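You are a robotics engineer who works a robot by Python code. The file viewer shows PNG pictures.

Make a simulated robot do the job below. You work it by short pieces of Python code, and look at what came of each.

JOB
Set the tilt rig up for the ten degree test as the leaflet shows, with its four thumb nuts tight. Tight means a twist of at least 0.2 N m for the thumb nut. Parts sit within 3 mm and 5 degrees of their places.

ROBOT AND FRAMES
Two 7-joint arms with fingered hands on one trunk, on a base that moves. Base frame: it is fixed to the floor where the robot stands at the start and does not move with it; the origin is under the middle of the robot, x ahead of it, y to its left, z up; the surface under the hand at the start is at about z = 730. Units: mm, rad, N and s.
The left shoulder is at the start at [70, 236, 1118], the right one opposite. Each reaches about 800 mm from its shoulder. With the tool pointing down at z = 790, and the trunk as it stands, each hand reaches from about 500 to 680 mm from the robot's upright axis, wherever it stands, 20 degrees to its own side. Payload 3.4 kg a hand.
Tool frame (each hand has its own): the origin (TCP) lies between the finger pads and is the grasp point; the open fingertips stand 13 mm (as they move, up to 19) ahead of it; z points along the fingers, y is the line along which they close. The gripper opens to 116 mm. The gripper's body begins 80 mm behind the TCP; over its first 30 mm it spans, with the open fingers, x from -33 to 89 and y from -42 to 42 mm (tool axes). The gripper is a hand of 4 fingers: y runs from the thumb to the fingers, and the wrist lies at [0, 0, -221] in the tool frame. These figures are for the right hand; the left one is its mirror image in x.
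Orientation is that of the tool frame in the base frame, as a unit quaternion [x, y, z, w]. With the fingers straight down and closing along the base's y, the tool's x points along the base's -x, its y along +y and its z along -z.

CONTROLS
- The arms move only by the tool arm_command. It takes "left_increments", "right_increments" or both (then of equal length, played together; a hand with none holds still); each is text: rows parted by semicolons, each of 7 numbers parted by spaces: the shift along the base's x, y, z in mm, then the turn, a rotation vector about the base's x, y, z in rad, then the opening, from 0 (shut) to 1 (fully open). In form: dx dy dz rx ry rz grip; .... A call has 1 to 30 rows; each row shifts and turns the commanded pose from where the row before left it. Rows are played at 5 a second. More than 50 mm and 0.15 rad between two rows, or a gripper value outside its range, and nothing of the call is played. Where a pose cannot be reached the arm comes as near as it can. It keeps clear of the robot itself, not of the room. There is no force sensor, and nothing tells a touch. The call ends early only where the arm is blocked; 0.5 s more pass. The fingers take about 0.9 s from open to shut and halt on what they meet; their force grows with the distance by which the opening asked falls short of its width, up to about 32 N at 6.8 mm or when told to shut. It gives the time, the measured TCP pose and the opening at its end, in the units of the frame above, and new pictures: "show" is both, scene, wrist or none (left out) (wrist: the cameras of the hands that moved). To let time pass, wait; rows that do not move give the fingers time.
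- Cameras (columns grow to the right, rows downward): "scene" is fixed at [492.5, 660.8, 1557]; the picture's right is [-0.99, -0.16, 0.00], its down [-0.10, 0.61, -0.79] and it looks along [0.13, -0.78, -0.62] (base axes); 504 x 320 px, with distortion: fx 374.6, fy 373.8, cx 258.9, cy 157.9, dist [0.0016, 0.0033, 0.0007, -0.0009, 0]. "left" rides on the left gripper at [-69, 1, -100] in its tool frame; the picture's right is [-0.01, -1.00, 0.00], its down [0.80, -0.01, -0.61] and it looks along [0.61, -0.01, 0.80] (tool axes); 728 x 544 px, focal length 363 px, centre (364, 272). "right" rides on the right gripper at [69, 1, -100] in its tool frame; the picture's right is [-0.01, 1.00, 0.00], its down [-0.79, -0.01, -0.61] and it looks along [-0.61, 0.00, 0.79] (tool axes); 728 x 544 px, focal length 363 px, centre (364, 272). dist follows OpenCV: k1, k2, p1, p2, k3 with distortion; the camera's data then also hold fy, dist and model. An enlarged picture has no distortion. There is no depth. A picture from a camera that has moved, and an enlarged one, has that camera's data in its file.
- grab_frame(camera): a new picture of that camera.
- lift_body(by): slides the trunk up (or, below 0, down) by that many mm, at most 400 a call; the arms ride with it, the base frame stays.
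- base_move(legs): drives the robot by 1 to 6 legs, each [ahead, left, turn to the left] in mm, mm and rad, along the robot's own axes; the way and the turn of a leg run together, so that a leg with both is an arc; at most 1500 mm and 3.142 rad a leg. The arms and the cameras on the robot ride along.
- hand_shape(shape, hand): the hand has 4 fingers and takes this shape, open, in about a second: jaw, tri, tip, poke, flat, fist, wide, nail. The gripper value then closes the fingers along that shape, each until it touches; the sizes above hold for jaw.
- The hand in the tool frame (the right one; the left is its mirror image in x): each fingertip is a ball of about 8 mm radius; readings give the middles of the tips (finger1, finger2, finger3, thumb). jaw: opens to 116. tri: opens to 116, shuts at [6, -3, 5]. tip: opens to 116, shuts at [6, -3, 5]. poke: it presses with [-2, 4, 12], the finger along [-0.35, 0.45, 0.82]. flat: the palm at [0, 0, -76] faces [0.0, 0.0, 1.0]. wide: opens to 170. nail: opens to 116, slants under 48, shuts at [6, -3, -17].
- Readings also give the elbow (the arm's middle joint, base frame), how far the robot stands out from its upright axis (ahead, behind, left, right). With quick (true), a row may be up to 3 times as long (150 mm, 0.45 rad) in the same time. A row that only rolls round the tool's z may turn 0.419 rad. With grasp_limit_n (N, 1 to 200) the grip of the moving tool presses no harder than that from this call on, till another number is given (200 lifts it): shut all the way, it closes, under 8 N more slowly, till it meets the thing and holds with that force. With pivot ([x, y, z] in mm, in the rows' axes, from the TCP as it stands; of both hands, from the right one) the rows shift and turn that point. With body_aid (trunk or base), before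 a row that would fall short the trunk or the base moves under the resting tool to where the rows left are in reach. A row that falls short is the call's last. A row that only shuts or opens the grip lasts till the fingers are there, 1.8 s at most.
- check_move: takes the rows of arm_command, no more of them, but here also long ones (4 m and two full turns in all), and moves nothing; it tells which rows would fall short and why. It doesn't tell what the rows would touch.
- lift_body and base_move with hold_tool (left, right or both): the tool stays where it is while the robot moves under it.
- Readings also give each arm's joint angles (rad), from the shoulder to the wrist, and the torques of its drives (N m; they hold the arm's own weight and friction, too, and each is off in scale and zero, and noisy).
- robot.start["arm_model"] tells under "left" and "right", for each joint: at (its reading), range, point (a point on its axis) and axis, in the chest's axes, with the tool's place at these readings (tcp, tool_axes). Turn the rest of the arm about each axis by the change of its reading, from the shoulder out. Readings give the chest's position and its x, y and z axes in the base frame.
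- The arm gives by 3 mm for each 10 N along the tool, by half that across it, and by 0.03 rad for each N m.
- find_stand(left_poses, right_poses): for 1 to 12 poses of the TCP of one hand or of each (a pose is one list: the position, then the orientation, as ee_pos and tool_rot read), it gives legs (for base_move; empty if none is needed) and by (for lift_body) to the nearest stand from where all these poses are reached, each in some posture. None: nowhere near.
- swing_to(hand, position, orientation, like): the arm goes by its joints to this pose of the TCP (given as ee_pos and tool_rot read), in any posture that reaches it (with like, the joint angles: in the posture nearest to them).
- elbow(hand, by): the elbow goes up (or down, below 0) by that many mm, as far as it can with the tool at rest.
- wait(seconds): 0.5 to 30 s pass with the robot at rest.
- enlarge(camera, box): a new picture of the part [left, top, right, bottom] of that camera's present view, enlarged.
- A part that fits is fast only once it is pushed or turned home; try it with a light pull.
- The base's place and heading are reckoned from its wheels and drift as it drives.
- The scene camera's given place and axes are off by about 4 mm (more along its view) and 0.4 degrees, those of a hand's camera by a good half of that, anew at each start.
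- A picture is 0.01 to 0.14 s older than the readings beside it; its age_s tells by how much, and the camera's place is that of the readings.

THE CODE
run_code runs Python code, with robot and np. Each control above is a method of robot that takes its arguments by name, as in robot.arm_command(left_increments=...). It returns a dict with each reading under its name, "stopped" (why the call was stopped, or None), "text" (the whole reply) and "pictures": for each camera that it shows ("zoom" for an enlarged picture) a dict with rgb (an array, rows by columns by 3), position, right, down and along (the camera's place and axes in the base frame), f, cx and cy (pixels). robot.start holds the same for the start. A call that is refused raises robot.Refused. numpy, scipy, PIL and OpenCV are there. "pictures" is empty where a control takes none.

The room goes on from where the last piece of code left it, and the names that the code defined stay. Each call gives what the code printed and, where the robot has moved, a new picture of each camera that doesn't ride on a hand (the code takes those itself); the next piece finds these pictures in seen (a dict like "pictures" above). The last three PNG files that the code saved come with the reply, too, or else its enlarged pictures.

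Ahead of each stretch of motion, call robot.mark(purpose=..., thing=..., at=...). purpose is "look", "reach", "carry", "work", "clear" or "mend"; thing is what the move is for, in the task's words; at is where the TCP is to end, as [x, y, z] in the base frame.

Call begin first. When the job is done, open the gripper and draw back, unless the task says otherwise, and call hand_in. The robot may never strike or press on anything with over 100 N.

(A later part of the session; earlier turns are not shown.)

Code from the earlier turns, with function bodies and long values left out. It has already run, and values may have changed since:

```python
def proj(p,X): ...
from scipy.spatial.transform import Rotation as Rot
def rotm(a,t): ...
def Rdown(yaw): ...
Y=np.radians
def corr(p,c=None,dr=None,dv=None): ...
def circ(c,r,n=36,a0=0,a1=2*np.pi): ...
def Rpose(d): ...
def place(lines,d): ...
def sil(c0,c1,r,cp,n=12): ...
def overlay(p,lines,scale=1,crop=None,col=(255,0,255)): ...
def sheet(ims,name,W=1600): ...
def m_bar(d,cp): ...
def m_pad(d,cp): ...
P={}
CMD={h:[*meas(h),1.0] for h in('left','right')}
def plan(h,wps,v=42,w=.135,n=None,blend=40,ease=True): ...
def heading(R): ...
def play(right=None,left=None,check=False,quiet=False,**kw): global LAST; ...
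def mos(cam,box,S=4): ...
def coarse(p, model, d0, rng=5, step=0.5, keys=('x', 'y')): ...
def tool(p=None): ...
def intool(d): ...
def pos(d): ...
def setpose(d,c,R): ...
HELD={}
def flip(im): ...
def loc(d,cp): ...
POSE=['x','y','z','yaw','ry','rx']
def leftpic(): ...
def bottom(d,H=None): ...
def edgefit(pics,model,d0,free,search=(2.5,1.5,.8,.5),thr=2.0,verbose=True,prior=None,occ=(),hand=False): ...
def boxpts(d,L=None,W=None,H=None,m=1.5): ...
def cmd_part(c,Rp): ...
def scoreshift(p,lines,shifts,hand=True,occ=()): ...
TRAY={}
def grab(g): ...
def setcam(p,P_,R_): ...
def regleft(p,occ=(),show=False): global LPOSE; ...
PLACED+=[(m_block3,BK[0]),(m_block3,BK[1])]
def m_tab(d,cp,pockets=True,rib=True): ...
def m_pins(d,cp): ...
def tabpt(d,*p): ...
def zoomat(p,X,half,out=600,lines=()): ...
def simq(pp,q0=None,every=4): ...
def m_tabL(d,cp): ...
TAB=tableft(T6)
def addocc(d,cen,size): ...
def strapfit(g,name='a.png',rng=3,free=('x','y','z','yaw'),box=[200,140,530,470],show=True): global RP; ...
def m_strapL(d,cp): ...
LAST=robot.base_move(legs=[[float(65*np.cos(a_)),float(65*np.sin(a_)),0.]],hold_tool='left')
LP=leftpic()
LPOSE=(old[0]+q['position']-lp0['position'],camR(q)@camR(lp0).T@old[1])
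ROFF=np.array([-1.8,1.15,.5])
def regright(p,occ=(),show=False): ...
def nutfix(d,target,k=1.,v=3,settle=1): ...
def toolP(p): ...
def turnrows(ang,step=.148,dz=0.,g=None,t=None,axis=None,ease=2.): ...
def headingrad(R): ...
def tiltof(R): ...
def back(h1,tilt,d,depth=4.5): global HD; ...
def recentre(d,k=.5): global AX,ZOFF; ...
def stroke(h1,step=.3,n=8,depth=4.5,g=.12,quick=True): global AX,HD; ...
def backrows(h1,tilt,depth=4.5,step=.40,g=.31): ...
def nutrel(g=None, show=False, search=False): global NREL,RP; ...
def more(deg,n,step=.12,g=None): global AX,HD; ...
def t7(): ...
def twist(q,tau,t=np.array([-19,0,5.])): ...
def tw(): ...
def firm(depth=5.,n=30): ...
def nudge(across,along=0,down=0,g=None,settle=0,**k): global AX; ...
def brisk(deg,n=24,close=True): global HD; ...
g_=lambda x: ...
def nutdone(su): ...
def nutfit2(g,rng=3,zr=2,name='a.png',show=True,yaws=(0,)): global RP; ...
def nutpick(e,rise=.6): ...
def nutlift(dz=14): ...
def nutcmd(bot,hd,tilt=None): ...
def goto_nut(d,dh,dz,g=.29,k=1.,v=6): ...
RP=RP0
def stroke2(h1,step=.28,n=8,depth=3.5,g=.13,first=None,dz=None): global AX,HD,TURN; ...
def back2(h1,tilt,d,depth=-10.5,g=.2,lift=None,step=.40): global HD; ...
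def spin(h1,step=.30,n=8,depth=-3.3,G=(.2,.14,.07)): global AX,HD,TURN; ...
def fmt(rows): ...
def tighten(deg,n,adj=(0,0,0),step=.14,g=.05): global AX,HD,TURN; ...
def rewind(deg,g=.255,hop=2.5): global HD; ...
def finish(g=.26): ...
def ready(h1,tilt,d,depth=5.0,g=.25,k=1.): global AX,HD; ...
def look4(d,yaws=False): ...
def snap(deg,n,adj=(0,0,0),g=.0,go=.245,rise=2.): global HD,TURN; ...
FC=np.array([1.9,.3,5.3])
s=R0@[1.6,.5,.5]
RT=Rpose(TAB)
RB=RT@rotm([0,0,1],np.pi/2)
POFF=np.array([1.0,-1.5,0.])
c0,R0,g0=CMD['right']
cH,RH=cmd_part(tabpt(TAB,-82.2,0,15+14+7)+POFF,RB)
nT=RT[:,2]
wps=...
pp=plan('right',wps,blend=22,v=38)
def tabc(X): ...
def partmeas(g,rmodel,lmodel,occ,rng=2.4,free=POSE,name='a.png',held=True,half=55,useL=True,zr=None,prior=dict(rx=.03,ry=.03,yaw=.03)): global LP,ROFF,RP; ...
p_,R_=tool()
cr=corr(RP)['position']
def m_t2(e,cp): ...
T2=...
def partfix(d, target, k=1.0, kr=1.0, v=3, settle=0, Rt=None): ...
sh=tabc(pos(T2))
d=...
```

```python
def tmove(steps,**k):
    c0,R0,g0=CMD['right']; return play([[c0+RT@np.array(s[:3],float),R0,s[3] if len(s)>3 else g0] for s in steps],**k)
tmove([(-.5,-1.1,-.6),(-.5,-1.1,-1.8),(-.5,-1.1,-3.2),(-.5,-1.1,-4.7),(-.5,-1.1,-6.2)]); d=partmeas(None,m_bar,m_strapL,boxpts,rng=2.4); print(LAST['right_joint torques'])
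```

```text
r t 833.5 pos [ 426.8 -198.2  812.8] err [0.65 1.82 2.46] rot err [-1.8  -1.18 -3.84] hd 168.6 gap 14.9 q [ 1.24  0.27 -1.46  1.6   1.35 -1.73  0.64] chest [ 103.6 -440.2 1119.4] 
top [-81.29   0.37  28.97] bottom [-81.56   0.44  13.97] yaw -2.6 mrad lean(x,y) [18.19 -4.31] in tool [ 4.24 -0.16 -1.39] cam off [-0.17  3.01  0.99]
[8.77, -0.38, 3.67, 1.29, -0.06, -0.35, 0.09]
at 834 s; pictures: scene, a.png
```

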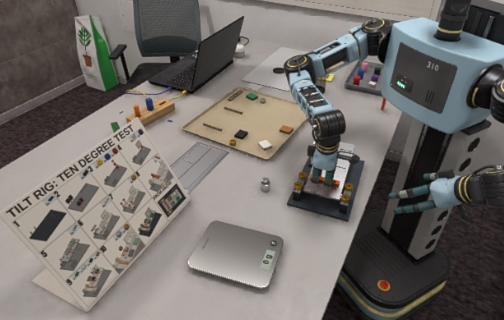

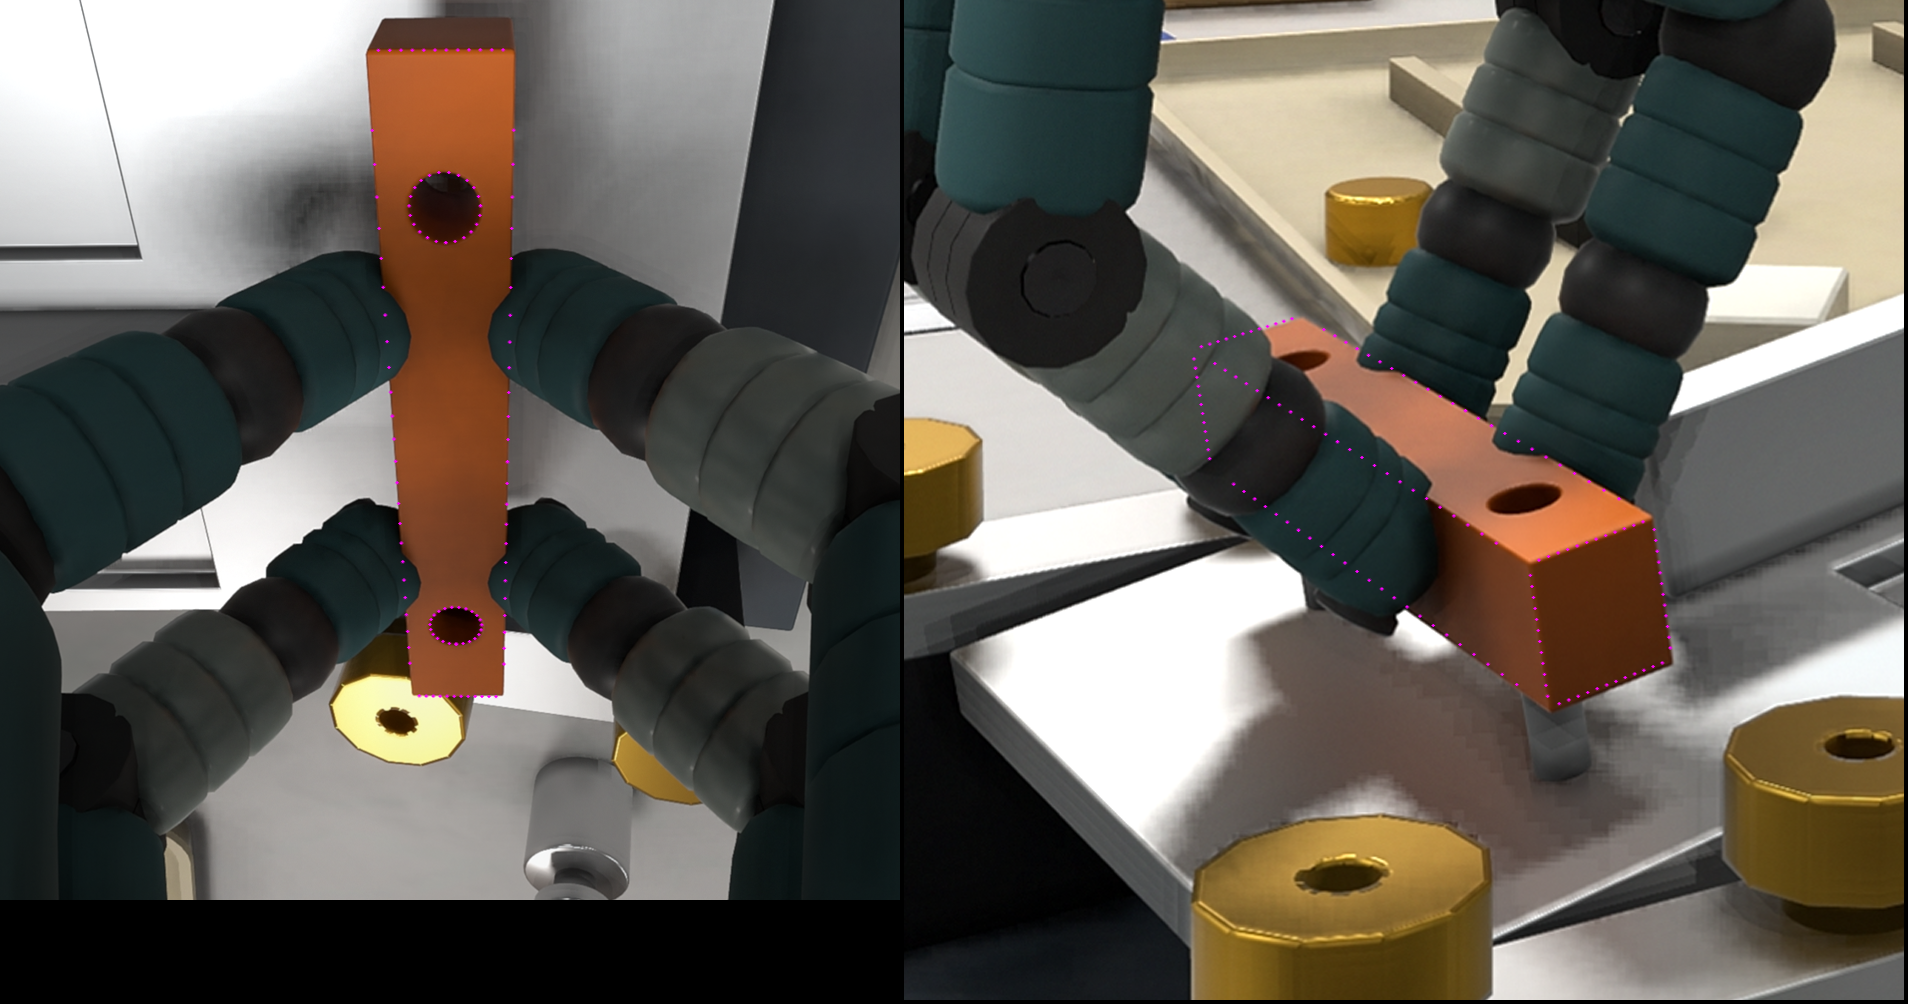

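```python
cl=corr(LP)['position']; cr=corr(RP)['position']
pinL=lambda e,cp: place(sil([e['pinx'],-30,1],[e['pinx'],-30,5],e['pinr'],loc(e,cp),10)+[circ([e['pinx'],-30,0],e['pinr'],14,np.arctan2(*(loc(e,cp)-[e['pinx'],-30,0])[1::-1])-1.2,np.arctan2(*(loc(e,cp)-[e['pinx'],-30,0])[1::-1])+1.2)],e)
LP['occ']=[]; e=edgefit([LP],pinL,TAB,['pinx','pinr'],thr=1,search=(1,.6,.4))
Z=mos('right',[335,150,395,210],6) 
hole=tabpt(d,30,0,0) if np.linalg.norm(tabpt(d,30,0,0)-cr)<np.linalg.norm(tabpt(d,-30,0,0)-cr) else tabpt(d,-30,0,0)
uv=proj(corr(RP),hole)/3; print(uv); Z=mos('right',[int(uv[0])-30,int(uv[1])-30,int(uv[0])+30,int(uv[1])+30],6); Z['dv']=RP['dv']
Ls=place([circ([-82.2,-30,14],1.8,24),circ([-82.2,-30,12.5],3,36)],TAB)+place([circ([s*30,0,-15],3.67,36) for s in(1,-1)],d)
a=zoomat(Z,hole,7,800,Ls)['rgb']; b_=zoomat(Z,hole,7,800)['rgb']; b_=np.clip((b_/255.)**.5*300,0,255).astype('uint8')
sheet([a,b_,flip(zoomat(LP,tabpt(TAB,-82.2,-30,8),16,800,pinL(TAB,cl)+m_strapL(d,cl))['rgb'])],'a.png',1700)
```

```text
{'pinx': -81.99, 'pinr': 3.06} n 33 in 27 med 0.056
[352.14 159.56]
at 834 s; pictures: a.png
```

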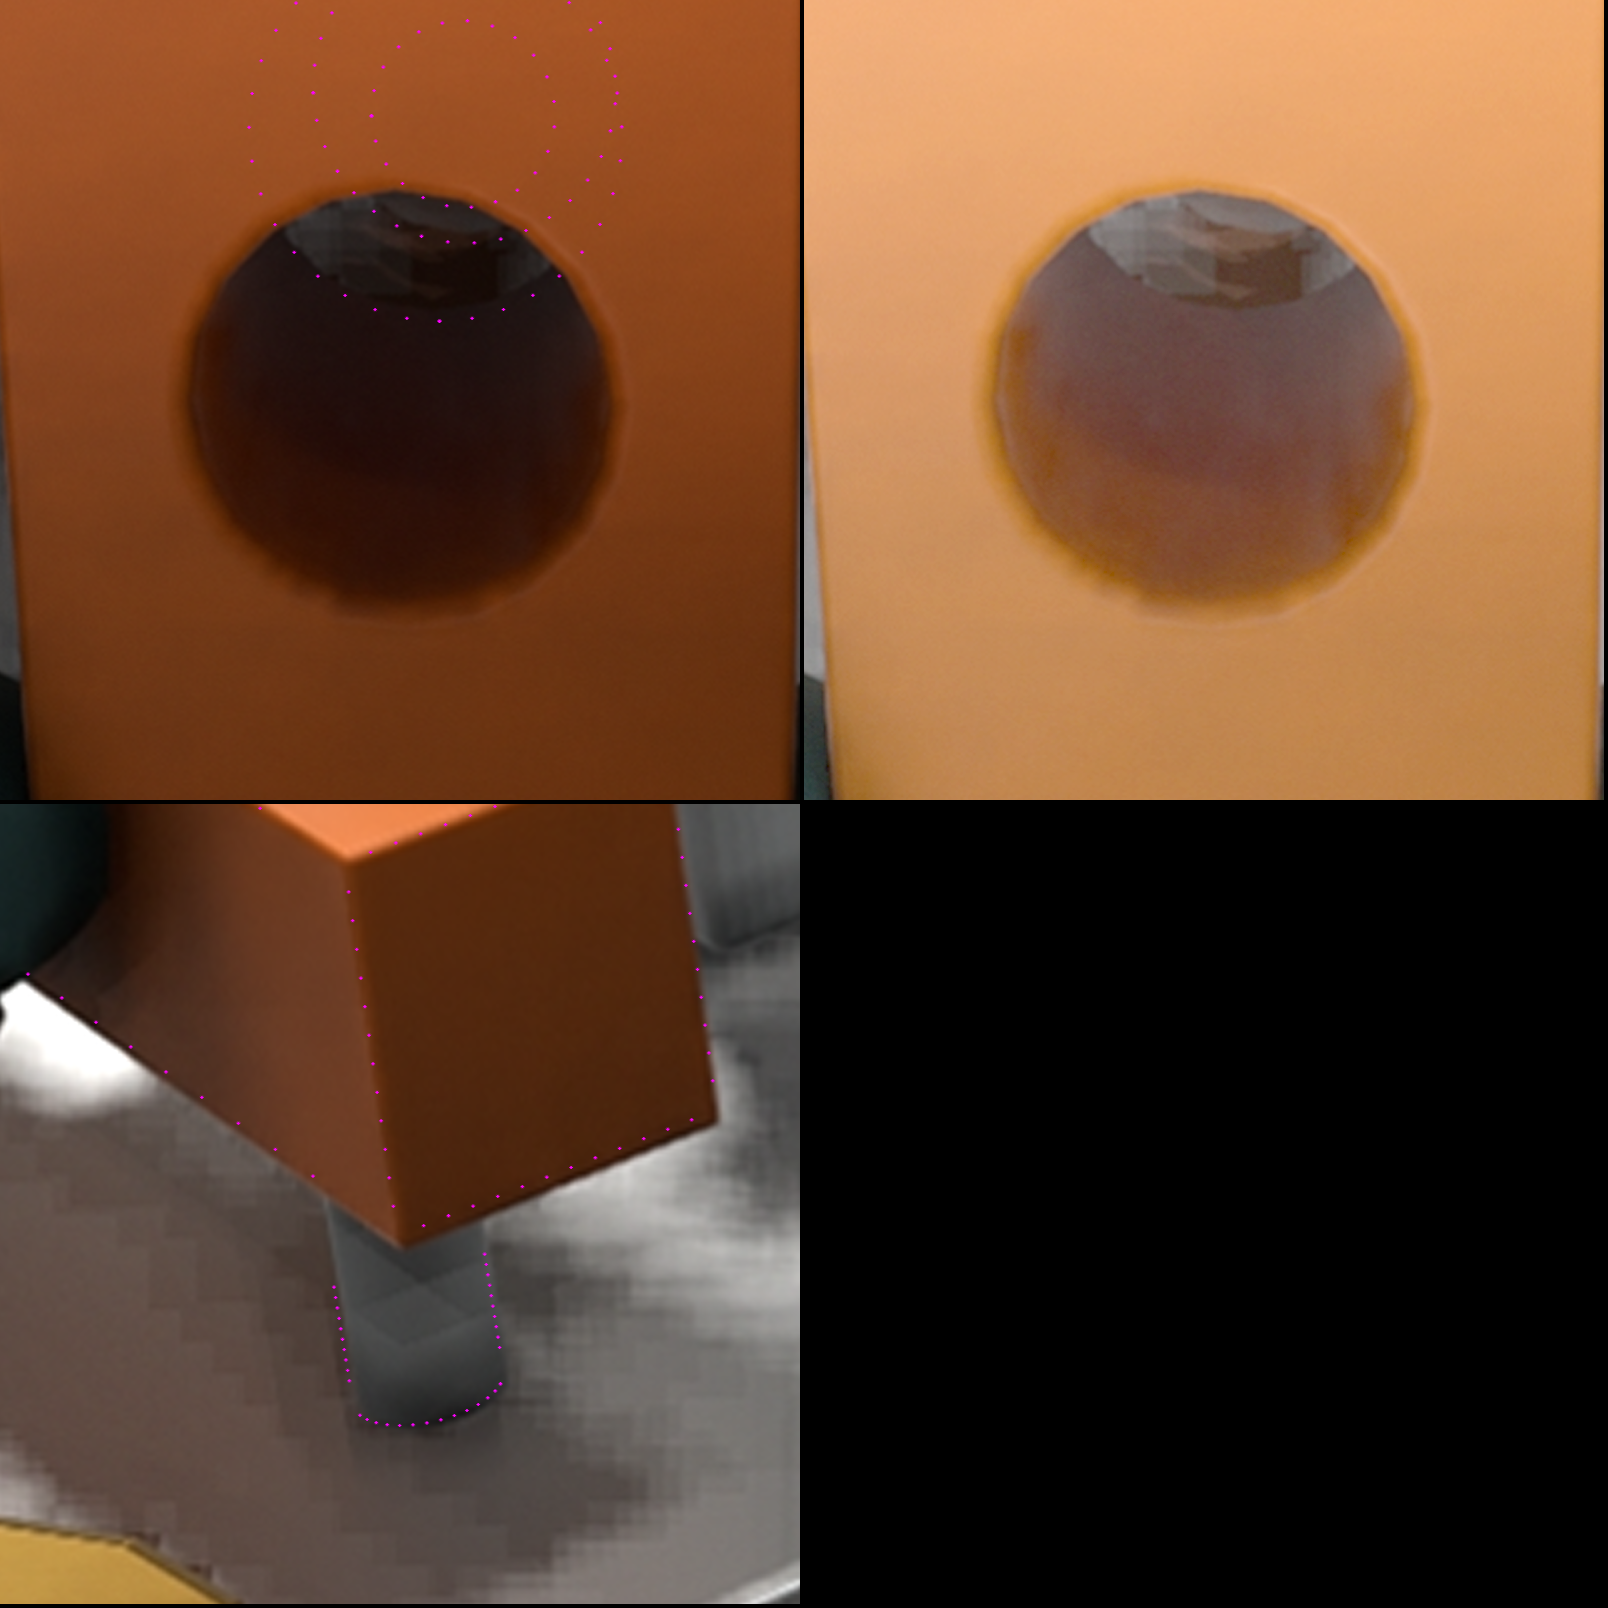

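```python
tmove([(-.5,-.1,1.4),(-1.0,-.2,1.5),(-1.5,-.25,1.3)]); d=partmeas(None,m_bar,m_strapL,boxpts,rng=2.4); print(LAST['right_joint torques'])
```

```text
r t 834.3 pos [ 425.7 -198.1  811.6] err [-0.52  0.21  0.23] rot err [-3.78 -0.98 -3.82] hd 168.6 gap 14.6 q [ 1.24  0.27 -1.46  1.6   1.35 -1.73  0.64] chest [ 105.1 -439.8 1118.2] 
top [-81.88   0.14  27.06] bottom [-82.02   0.09  12.06] yaw -4.7 mrad lean(x,y) [9.82 3.22] in tool [ 4.17  0.15 -1.08] cam off [-0.77  1.26  0.77]
[11.65, -1.59, 6.02, 1.56, 0.17, -0.09, 0.01]
at 834 s; pictures: scene, a.png
```

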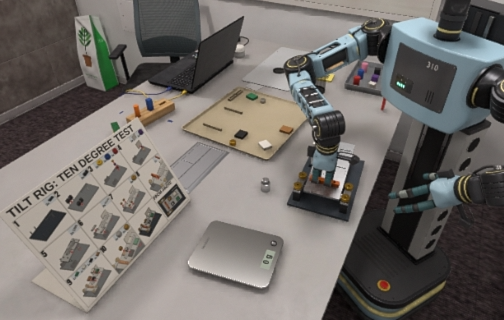

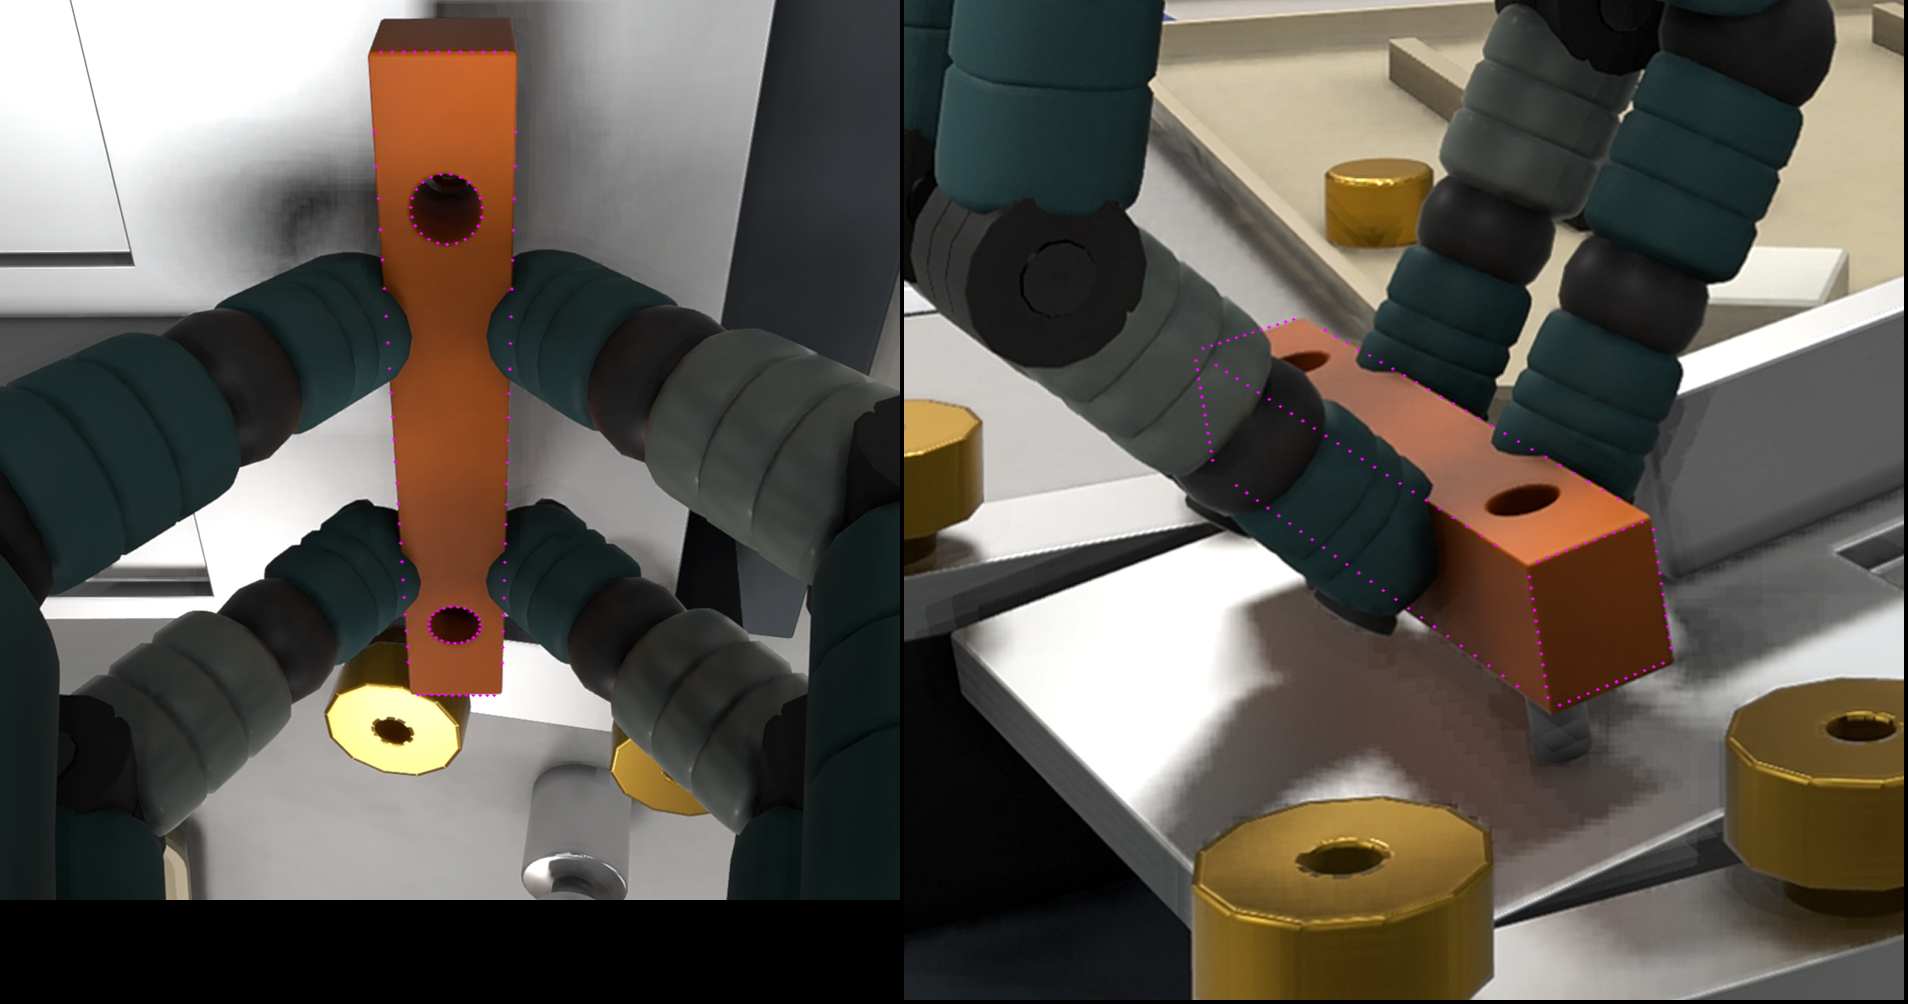

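```python
tmove([(.4,0,-z) for z in(2,4.5,7,9.3,11,12.4)]); d=partmeas(None,m_bar,m_strapL,boxpts,rng=2.4); print(LAST['right_joint torques'],LAST['right_fingertips'])
```

```text
r t 835.9 pos [ 425.4 -200.3  800.9] err [-0.36  0.44  1.69] rot err [-3.81 -1.15 -5.8 ] hd 168.5 gap 14.6 q [ 1.22  0.27 -1.48  1.59  1.33 -1.71  0.63] chest [ 104.7 -439.9 1118.3] 
top [-81.9    0.59  15.8 ] bottom [-81.98   0.68   0.8 ] yaw -5.4 mrad lean(x,y) [ 5.56 -5.53] in tool [ 4.12  0.09 -0.99] cam off [ 0.53  1.86 -0.02]
[10.19, -1.58, 5.16, 1.37, 0.01, 0.09, 0.01] [[19.1, 10.9, 3.0], [-19.1, 11.0, 3.0], [-18.5, -10.9, 2.9], [18.7, -11.5, 3.0]]
at 836 s; pictures: scene, a.png
```

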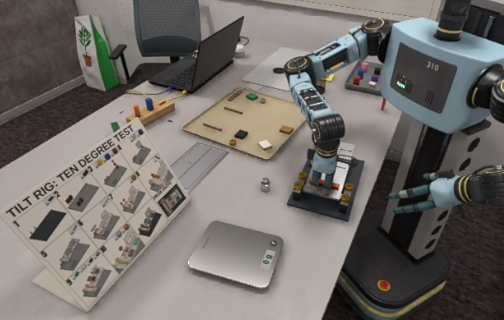

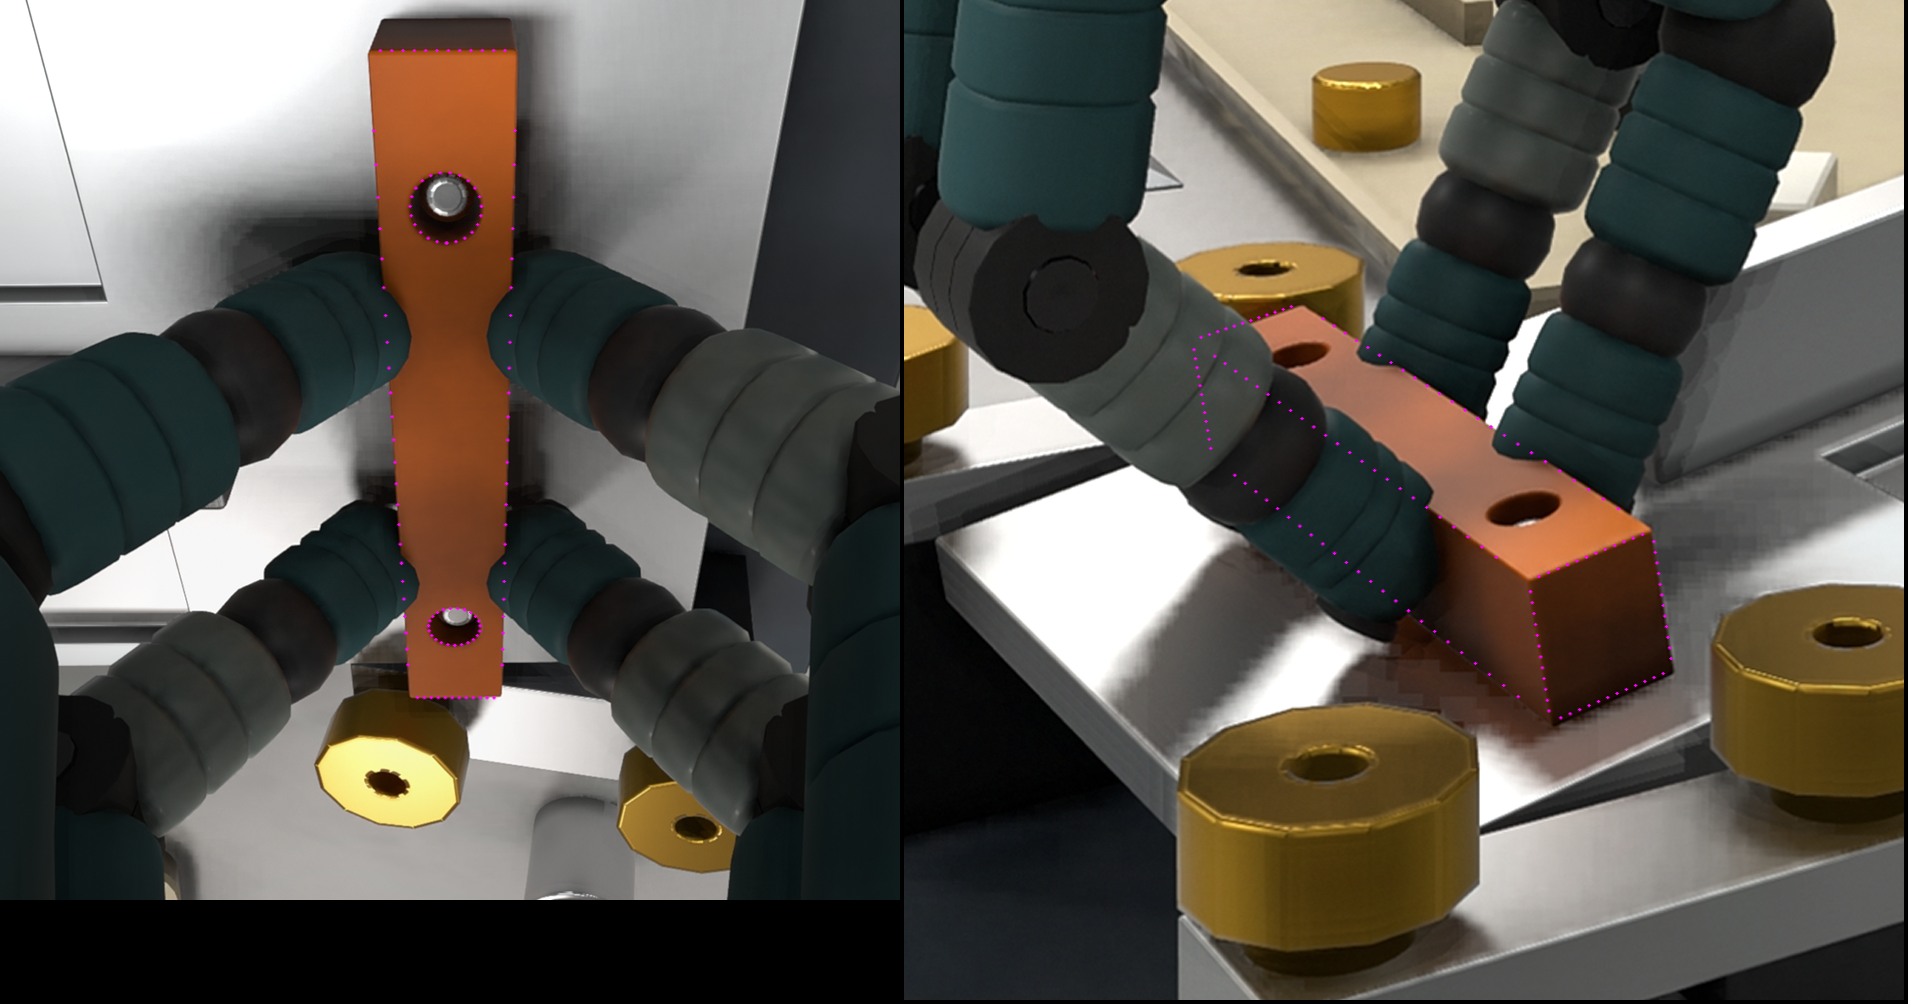

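```python
tmove([(0,0,-1.1),(0,0,-1.2,.12),(0,0,0,.2)],quiet=True); BARP=d
PAD=dict(L=44,W=36,H=12,rx=0,ry=0)
def padpose(n):
    p=P[n]; y=p['yaw'] if p['L']>p['W'] else p['yaw']+np.pi/2
    return dict(PAD,x=p['x'],y=p['y'],z=744.6,yaw=y)
PB=padpose('black'); print(np.degrees(PB['yaw']))
c0,R0,g0=CMD['right']; RH=Rdown(PB['yaw']+np.pi/2); cH=pos(PB)+[0,0,50]
wps=[(c0+nT*24,R0,.22),(c0+[40,-12,58],Rdown(Y(168)),.4),(np.array([600,-345,855.]),Rdown(Y(166)),.8),(cH+[-10,10,20],RH,1.),(cH,RH,1.)]
pp=plan('right',wps,blend=22); simq(pp)
if play(pp,check=True):
    robot.mark(purpose='reach',thing='black pad',at=(pos(PB)-[0,0,11]).round().tolist())
    play(pp); LAST=robot.hand_shape(shape='nail',hand='right'); CMD['right'][2]=1.; print(LAST['right_fingertips'])
    LP=leftpic(); regleft(LP,occ=[boxpts(BARP)]); BARP=edgefit([LP],m_strapL,BARP,['x','y','z','yaw','H'],thr=1,search=(.8,.5,.4),prior=dict(x=.5,y=.5,yaw=.01)); print(tabc(pos(BARP)),BARP['H'])
    sheet([flip(zoomat(LP,pos(BARP),60,1100,m_strapL(BARP,corr(LP)['position']))['rgb'])],'b.png')
    RP=mos('right',[180,120,550,480],3); d=edgefit([RP],m_pad,coarse(RP,m_pad,PB,4),['x','y','yaw','L','W'],thr=1,search=(1.2,.8,.5),hand=True); print(intool(d)); sheet([overlay(RP,m_pad(d,None),.9)],'a.png')
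```

```text
72.95053860557579
0 [ 427. -198.  817.] hd 169 [ 1.24  0.28 -1.45  1.61  1.36 -1.73  0.63] 0.000
4 [ 535. -281.  856.] hd 167 [ 1.25  0.79 -1.34  1.93  1.37 -1.65  0.45] 0.000
8 [ 645. -391.  842.] hd 165 [ 1.2   1.17 -1.3   1.86  1.41 -1.54  0.06] 0.000
12 [ 741. -490.  805.] hd 163 [ 1.13  1.29 -1.32  1.55  1.46 -1.4  -0.33] 0.000
13 [ 746. -495.  795.] hd 163 [ 1.11  1.28 -1.32  1.51  1.46 -1.37 -0.36] 0.000
14 rows: every row is in reach
right 
r t 841.2 pos [ 746.9 -496.6  795.5] err [ 0.53 -1.52  0.9 ] rot err [-0.3  -1.98 -3.47] hd 162.8 gap 115.9 q [ 1.05  1.28 -1.25  1.53  1.43 -1.38 -0.35] chest [ 105.4 -442.7 1120.2] 
[[19.5, 64.9, 4.4], [-19.5, 66.4, 4.8], [-19.1, -66.3, 4.9], [18.9, -65.2, 4.8]]
{'x': 423.64, 'y': -197.89, 'z': 803.08, 'yaw': -0.196, 'H': 15.52} n 144 in 126 med 0.082
[-82.58   1.28  16.1 ] 15.517942969636819
{'x': 744.68, 'y': -495.11, 'yaw': 1.2725, 'L': 43.75, 'W': 35.6} n 80 in 80 med 0.008
[ 1.2   0.46 50.4 ]
at 842 s; pictures: scene, b.png, a.png
```

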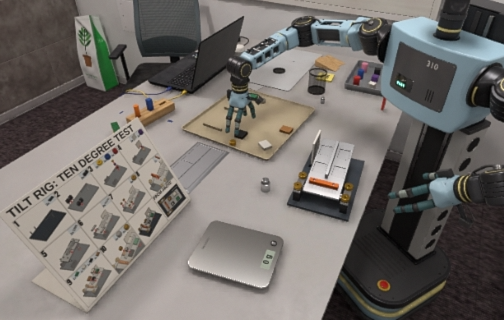

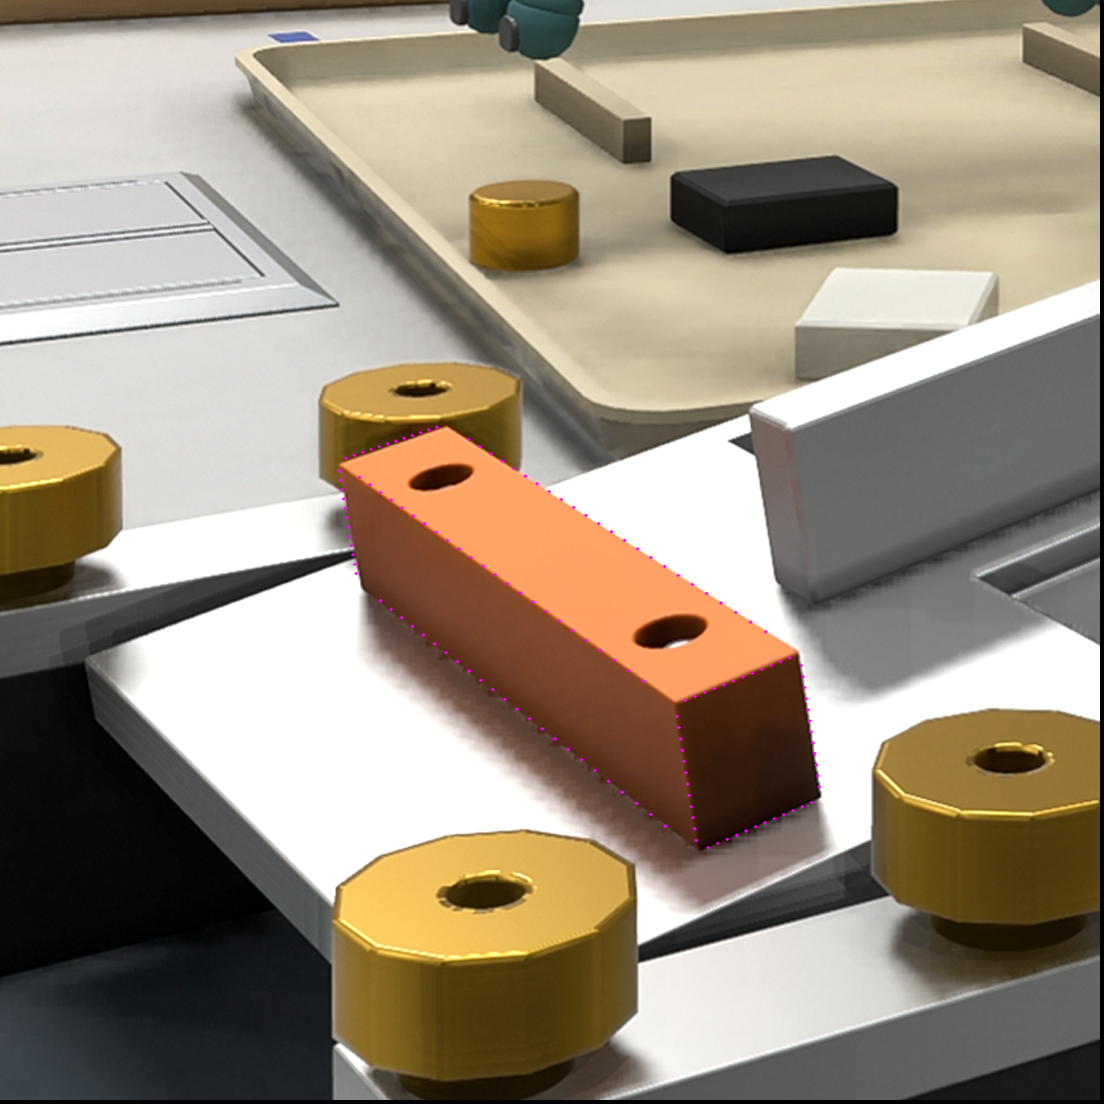

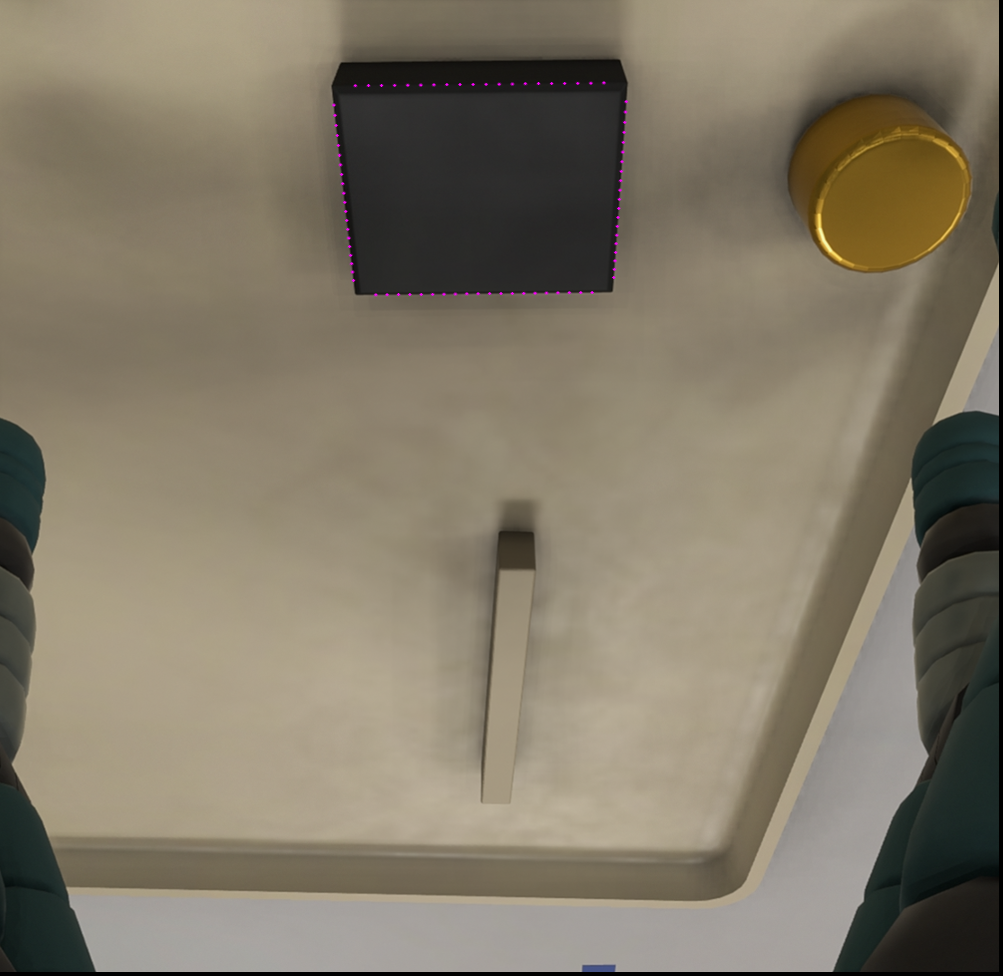

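```python
PLACED.append((m_strapL,BARP)); addocc(BARP,(0,0,-8),(90,14,16))
PB=dict(d,L=44,W=36,H=12); c0,R0,g0=CMD['right']; e=R0@(intool(d)-[1.9,.3,0]); c1=c0+[e[0],e[1],0]
play([[c0+(c1-c0)*k-[0,0,z],R0,g] for k,z,g in((.5,5,.78),(1,13,.55),(1,21,.38),(1,27,.36),(1,30,.36))]); print(LAST['right_fingertips'])
def padfit(g,rng=3,free=('x','y','z','yaw'),name='a.png',box=[200,140,530,470],left=False,zr=0):
    global RP,LP
    RP=mos('right',box,4); cp=corr(RP)['position']
    G=np.array([[a,b_,c_] for a in np.arange(-rng,rng+.01,.4) for b_ in np.arange(-rng,rng+.01,.4) for c_ in np.arange(-zr,zr+.01,.8)])
    g=setpose(g,pos(g)+G[scoreshift(RP,m_pad(g,cp),G).argmax()],Rpose(g))
    d=edgefit([RP],m_pad,g,list(free),search=(.8,.6,.5),thr=1,hand=True,prior=dict(rx=.05,ry=.05)); p_,R_=tool()
    print('in tool',intool(d),'yaw off %.1f mrad'%(((d['yaw']-headingrad(R_)+np.pi/4)%(np.pi/2)-np.pi/4)*1e3),LAST['right_fingertips'])
    ims=[overlay(RP,m_pad(d,cp),.7)]
    if left:
        LP=mos('left',[270,110,470,260],6); setcam(LP,*LPOSE); ims.append(flip(zoomat(LP,pos(d)+[0,0,12],55,900)['rgb']))
    sheet(ims,name,1990); return d
PB=dict(PB,L=43.75,W=35.6); d=padfit(PB,left=True)
```

```text
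r t 843.7 pos [ 746.5 -492.   764.5] err [-0.58  3.13 -0.1 ] rot err [ 0.3   1.98 -3.47] hd 162.8 gap 43.7 q [ 1.06  1.25 -1.34  1.48  1.44 -1.3  -0.35] chest [ 105.8 -442.9 1120.3] 
[[18.0, 27.1, -14.4], [-19.5, 26.9, -14.2], [-18.6, -27.5, -14.3], [19.0, -26.3, -14.8]]
{'x': 745.58, 'y': -494.59, 'z': 745.14, 'yaw': 1.2731} n 80 in 80 med 0.016
in tool [ 0.65 -1.7  19.68] yaw off 4.4 mrad [[18.0, 27.1, -14.4], [-19.5, 26.9, -14.2], [-18.6, -27.5, -14.3], [19.0, -26.3, -14.8]]
at 844 s; pictures: scene, a.png
```

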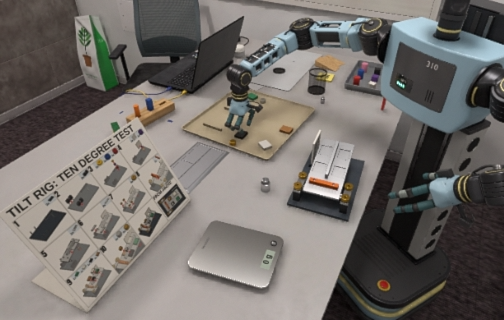

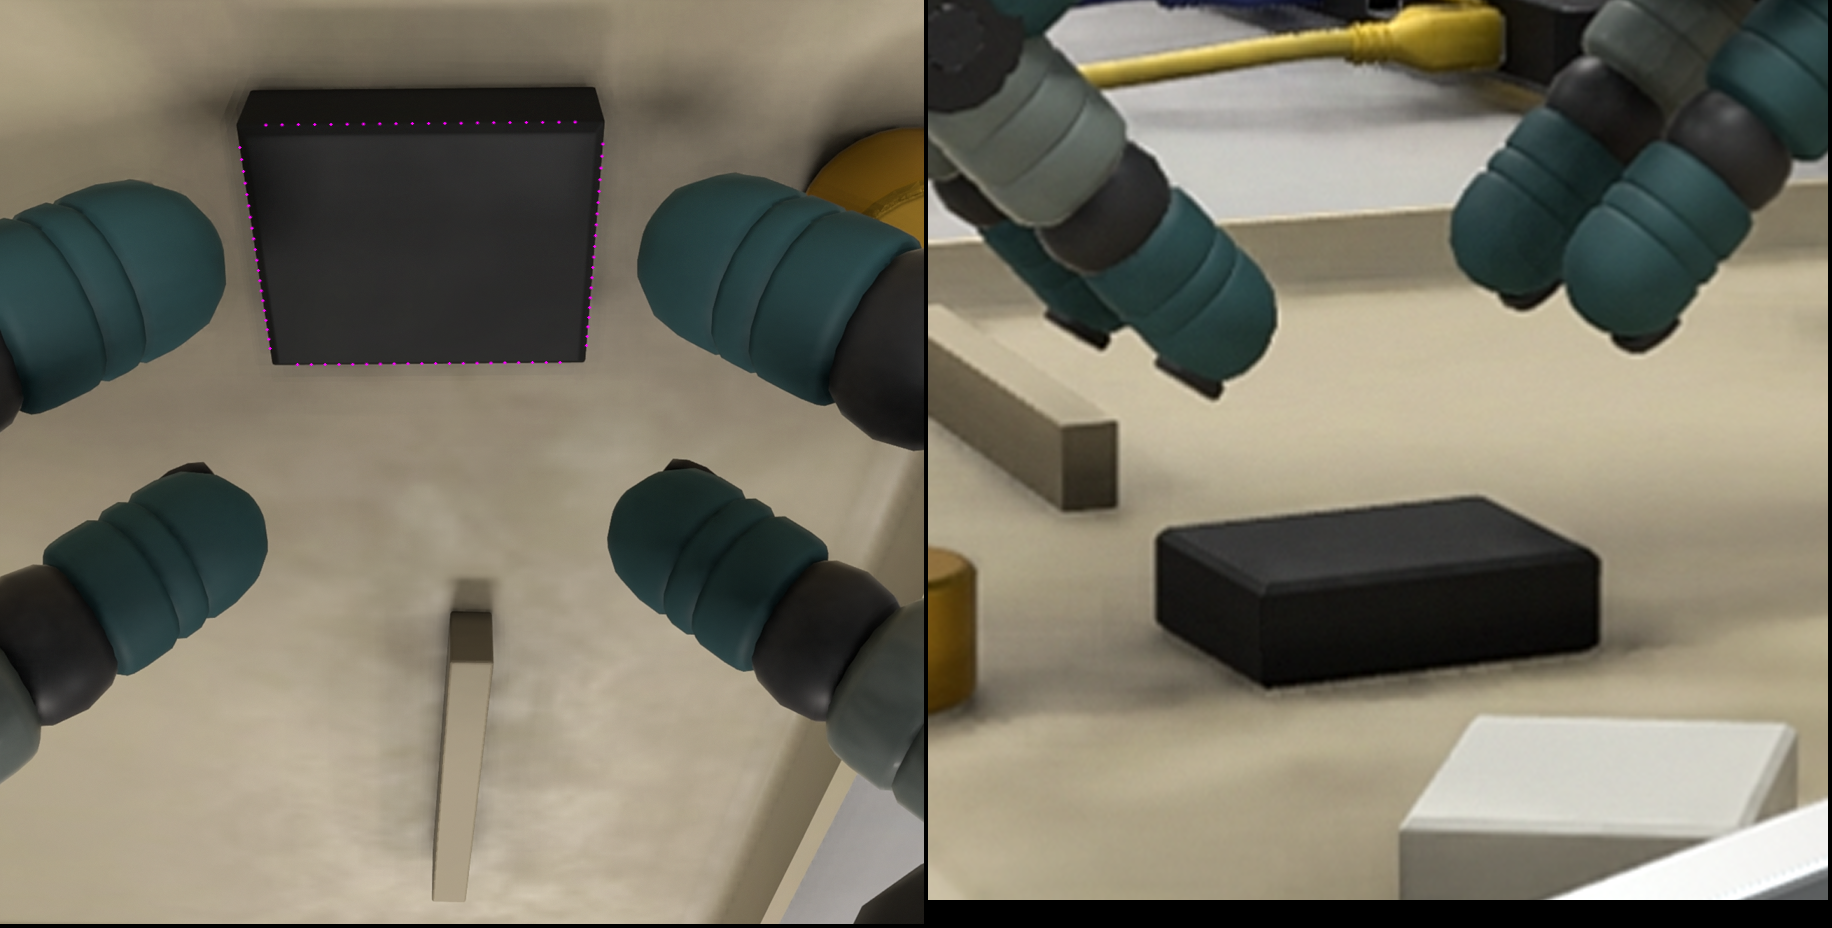

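```python
def padgo(d,tx,tz,g=.39,k=1.,v=6,dyaw=True):
    c0,R0,g0=CMD['right']; p_,R_=tool(); e=R0@(intool(d)-[tx,.3,tz]); dy=((d['yaw']-headingrad(R_)+np.pi/4)%(np.pi/2)-np.pi/4) if dyaw else 0
    Q=rotm([0,0,1],dy); ax=c0+R0@[tx,.3,tz]; c1=ax+Q@(c0-ax)+[k*e[0],k*e[1],0]
    play(plan('right',[(c1+[0,0,e[2]*.5],Q@R0,g),(c1+[0,0,e[2]],Q@R0,g)],v=v,blend=3,ease=False))
padgo(d,-8.1,-7.6,k=.95); d=padfit(d,left=True,zr=1.6)
```

```text
r t 845.4 pos [ 738.9 -493.1  737.5] err [0.33 1.44 0.18] rot err [-1.69  2.27  0.  ] hd 163.2 gap 44.8 q [ 1.01  1.23 -1.36  1.47  1.42 -1.24 -0.34] chest [ 105.8 -442.9 1120.3] 
{'x': 745.21, 'y': -494.66, 'z': 745.19, 'yaw': 1.2768} n 46 in 43 med 0.015
in tool [-6.61  1.5  -8.01] yaw off 0.9 mrad [[18.2, 28.5, -14.7], [-19.4, 28.4, -14.5], [-19.5, -28.2, -14.0], [19.8, -28.2, -15.3]]
at 845 s; pictures: scene, a.png
```

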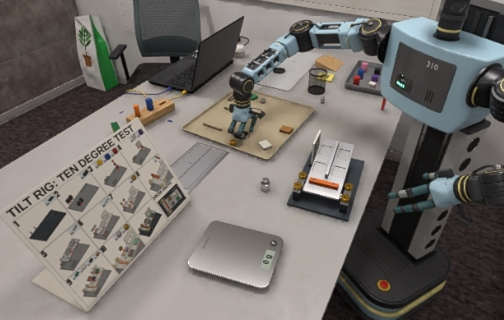

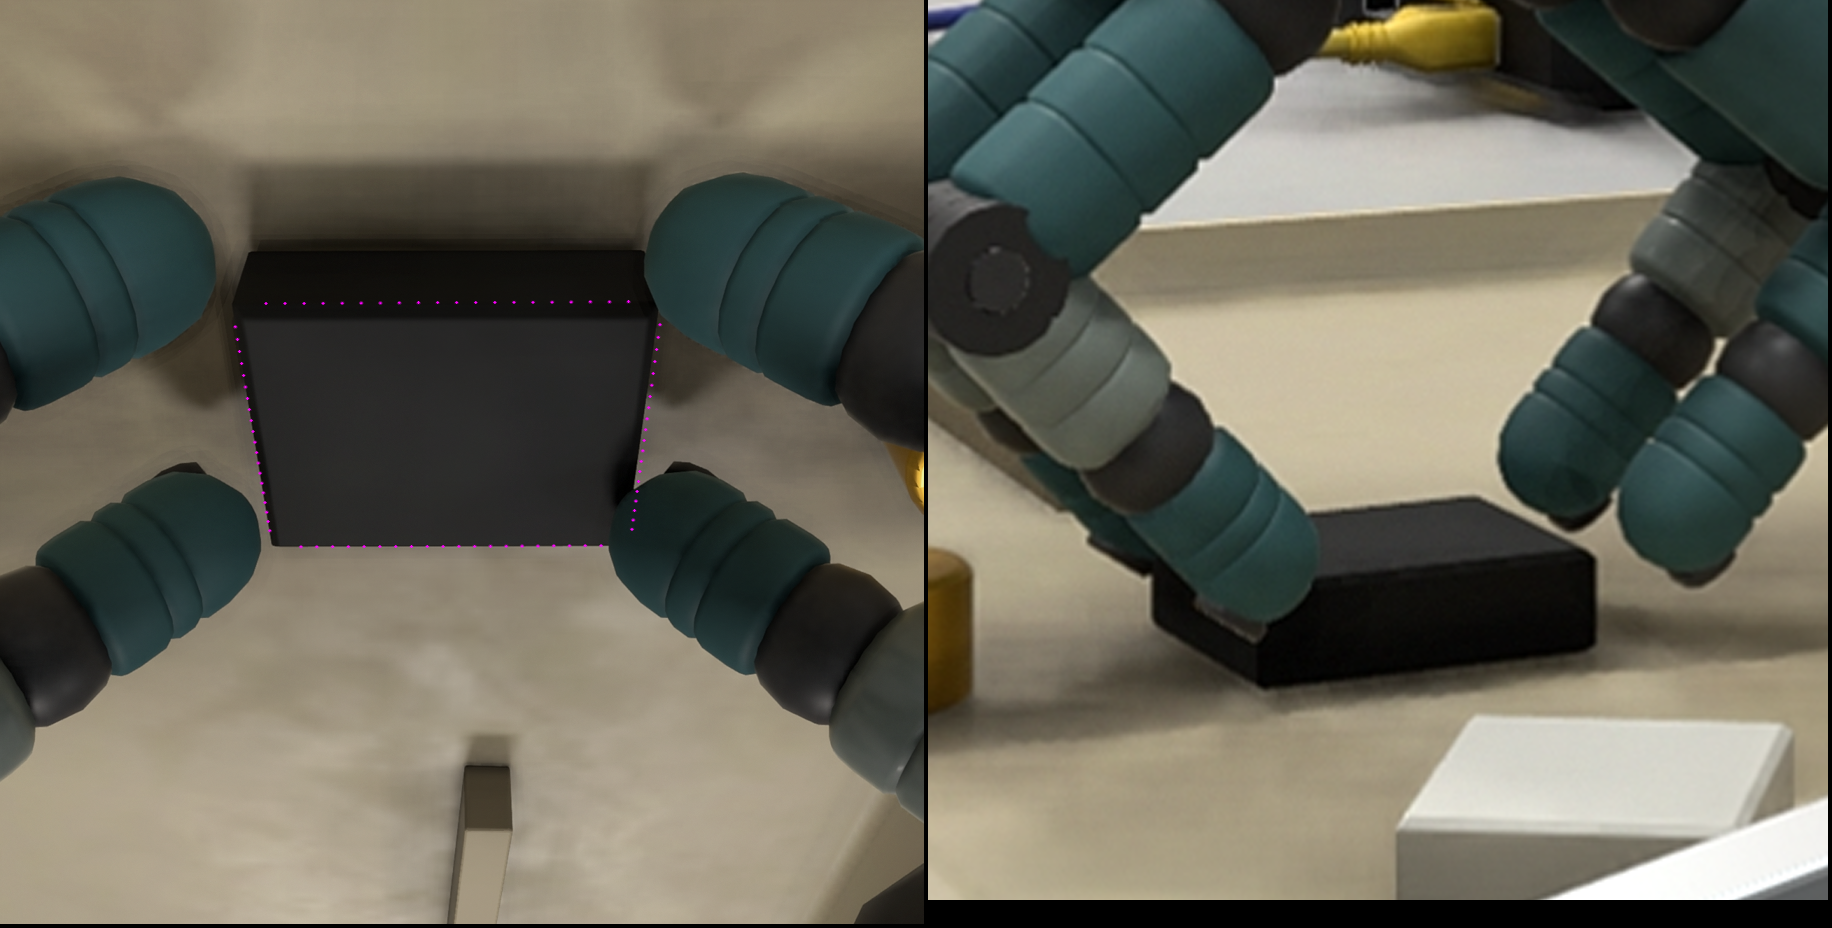

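```python
def padclose(d,tx,tz,n=7):
    c0,R0,g0=CMD['right']; e=R0@(intool(d)-[tx,.3,tz])
    play([[c0+e*.7,R0,.34],[c0+e,R0,.24],[c0+e,R0,0.]],grasp_limit_n=n); print(LAST['right_fingertips'])
padclose(d,-8.1,-8.8); d=padfit(d,left=True,zr=1.6,rng=2)
```

```text
r t 849.1 pos [ 737.5 -491.1  736.3] err [ 0.01  1.86 -0.23] rot err [-1.69  2.27  0.  ] hd 163.2 gap 0.3 q [ 1.01  1.23 -1.36  1.47  1.41 -1.24 -0.34] chest [ 105.7 -442.9 1120.3] 
[[18.5, 6.2, -15.1], [-18.9, 8.4, -17.7], [-19.8, -7.4, -16.4], [19.0, -6.3, -16.2]]
{'x': 743.21, 'y': -496.66, 'z': 743.59, 'yaw': 1.2768} n 0 in 0 med nan
in tool [-6.36 -3.24 -6.85] yaw off -0.6 mrad [[18.5, 6.2, -15.1], [-18.9, 8.4, -17.7], [-19.8, -7.4, -16.4], [19.0, -6.3, -16.2]]
at 849 s; pictures: scene, a.png
```

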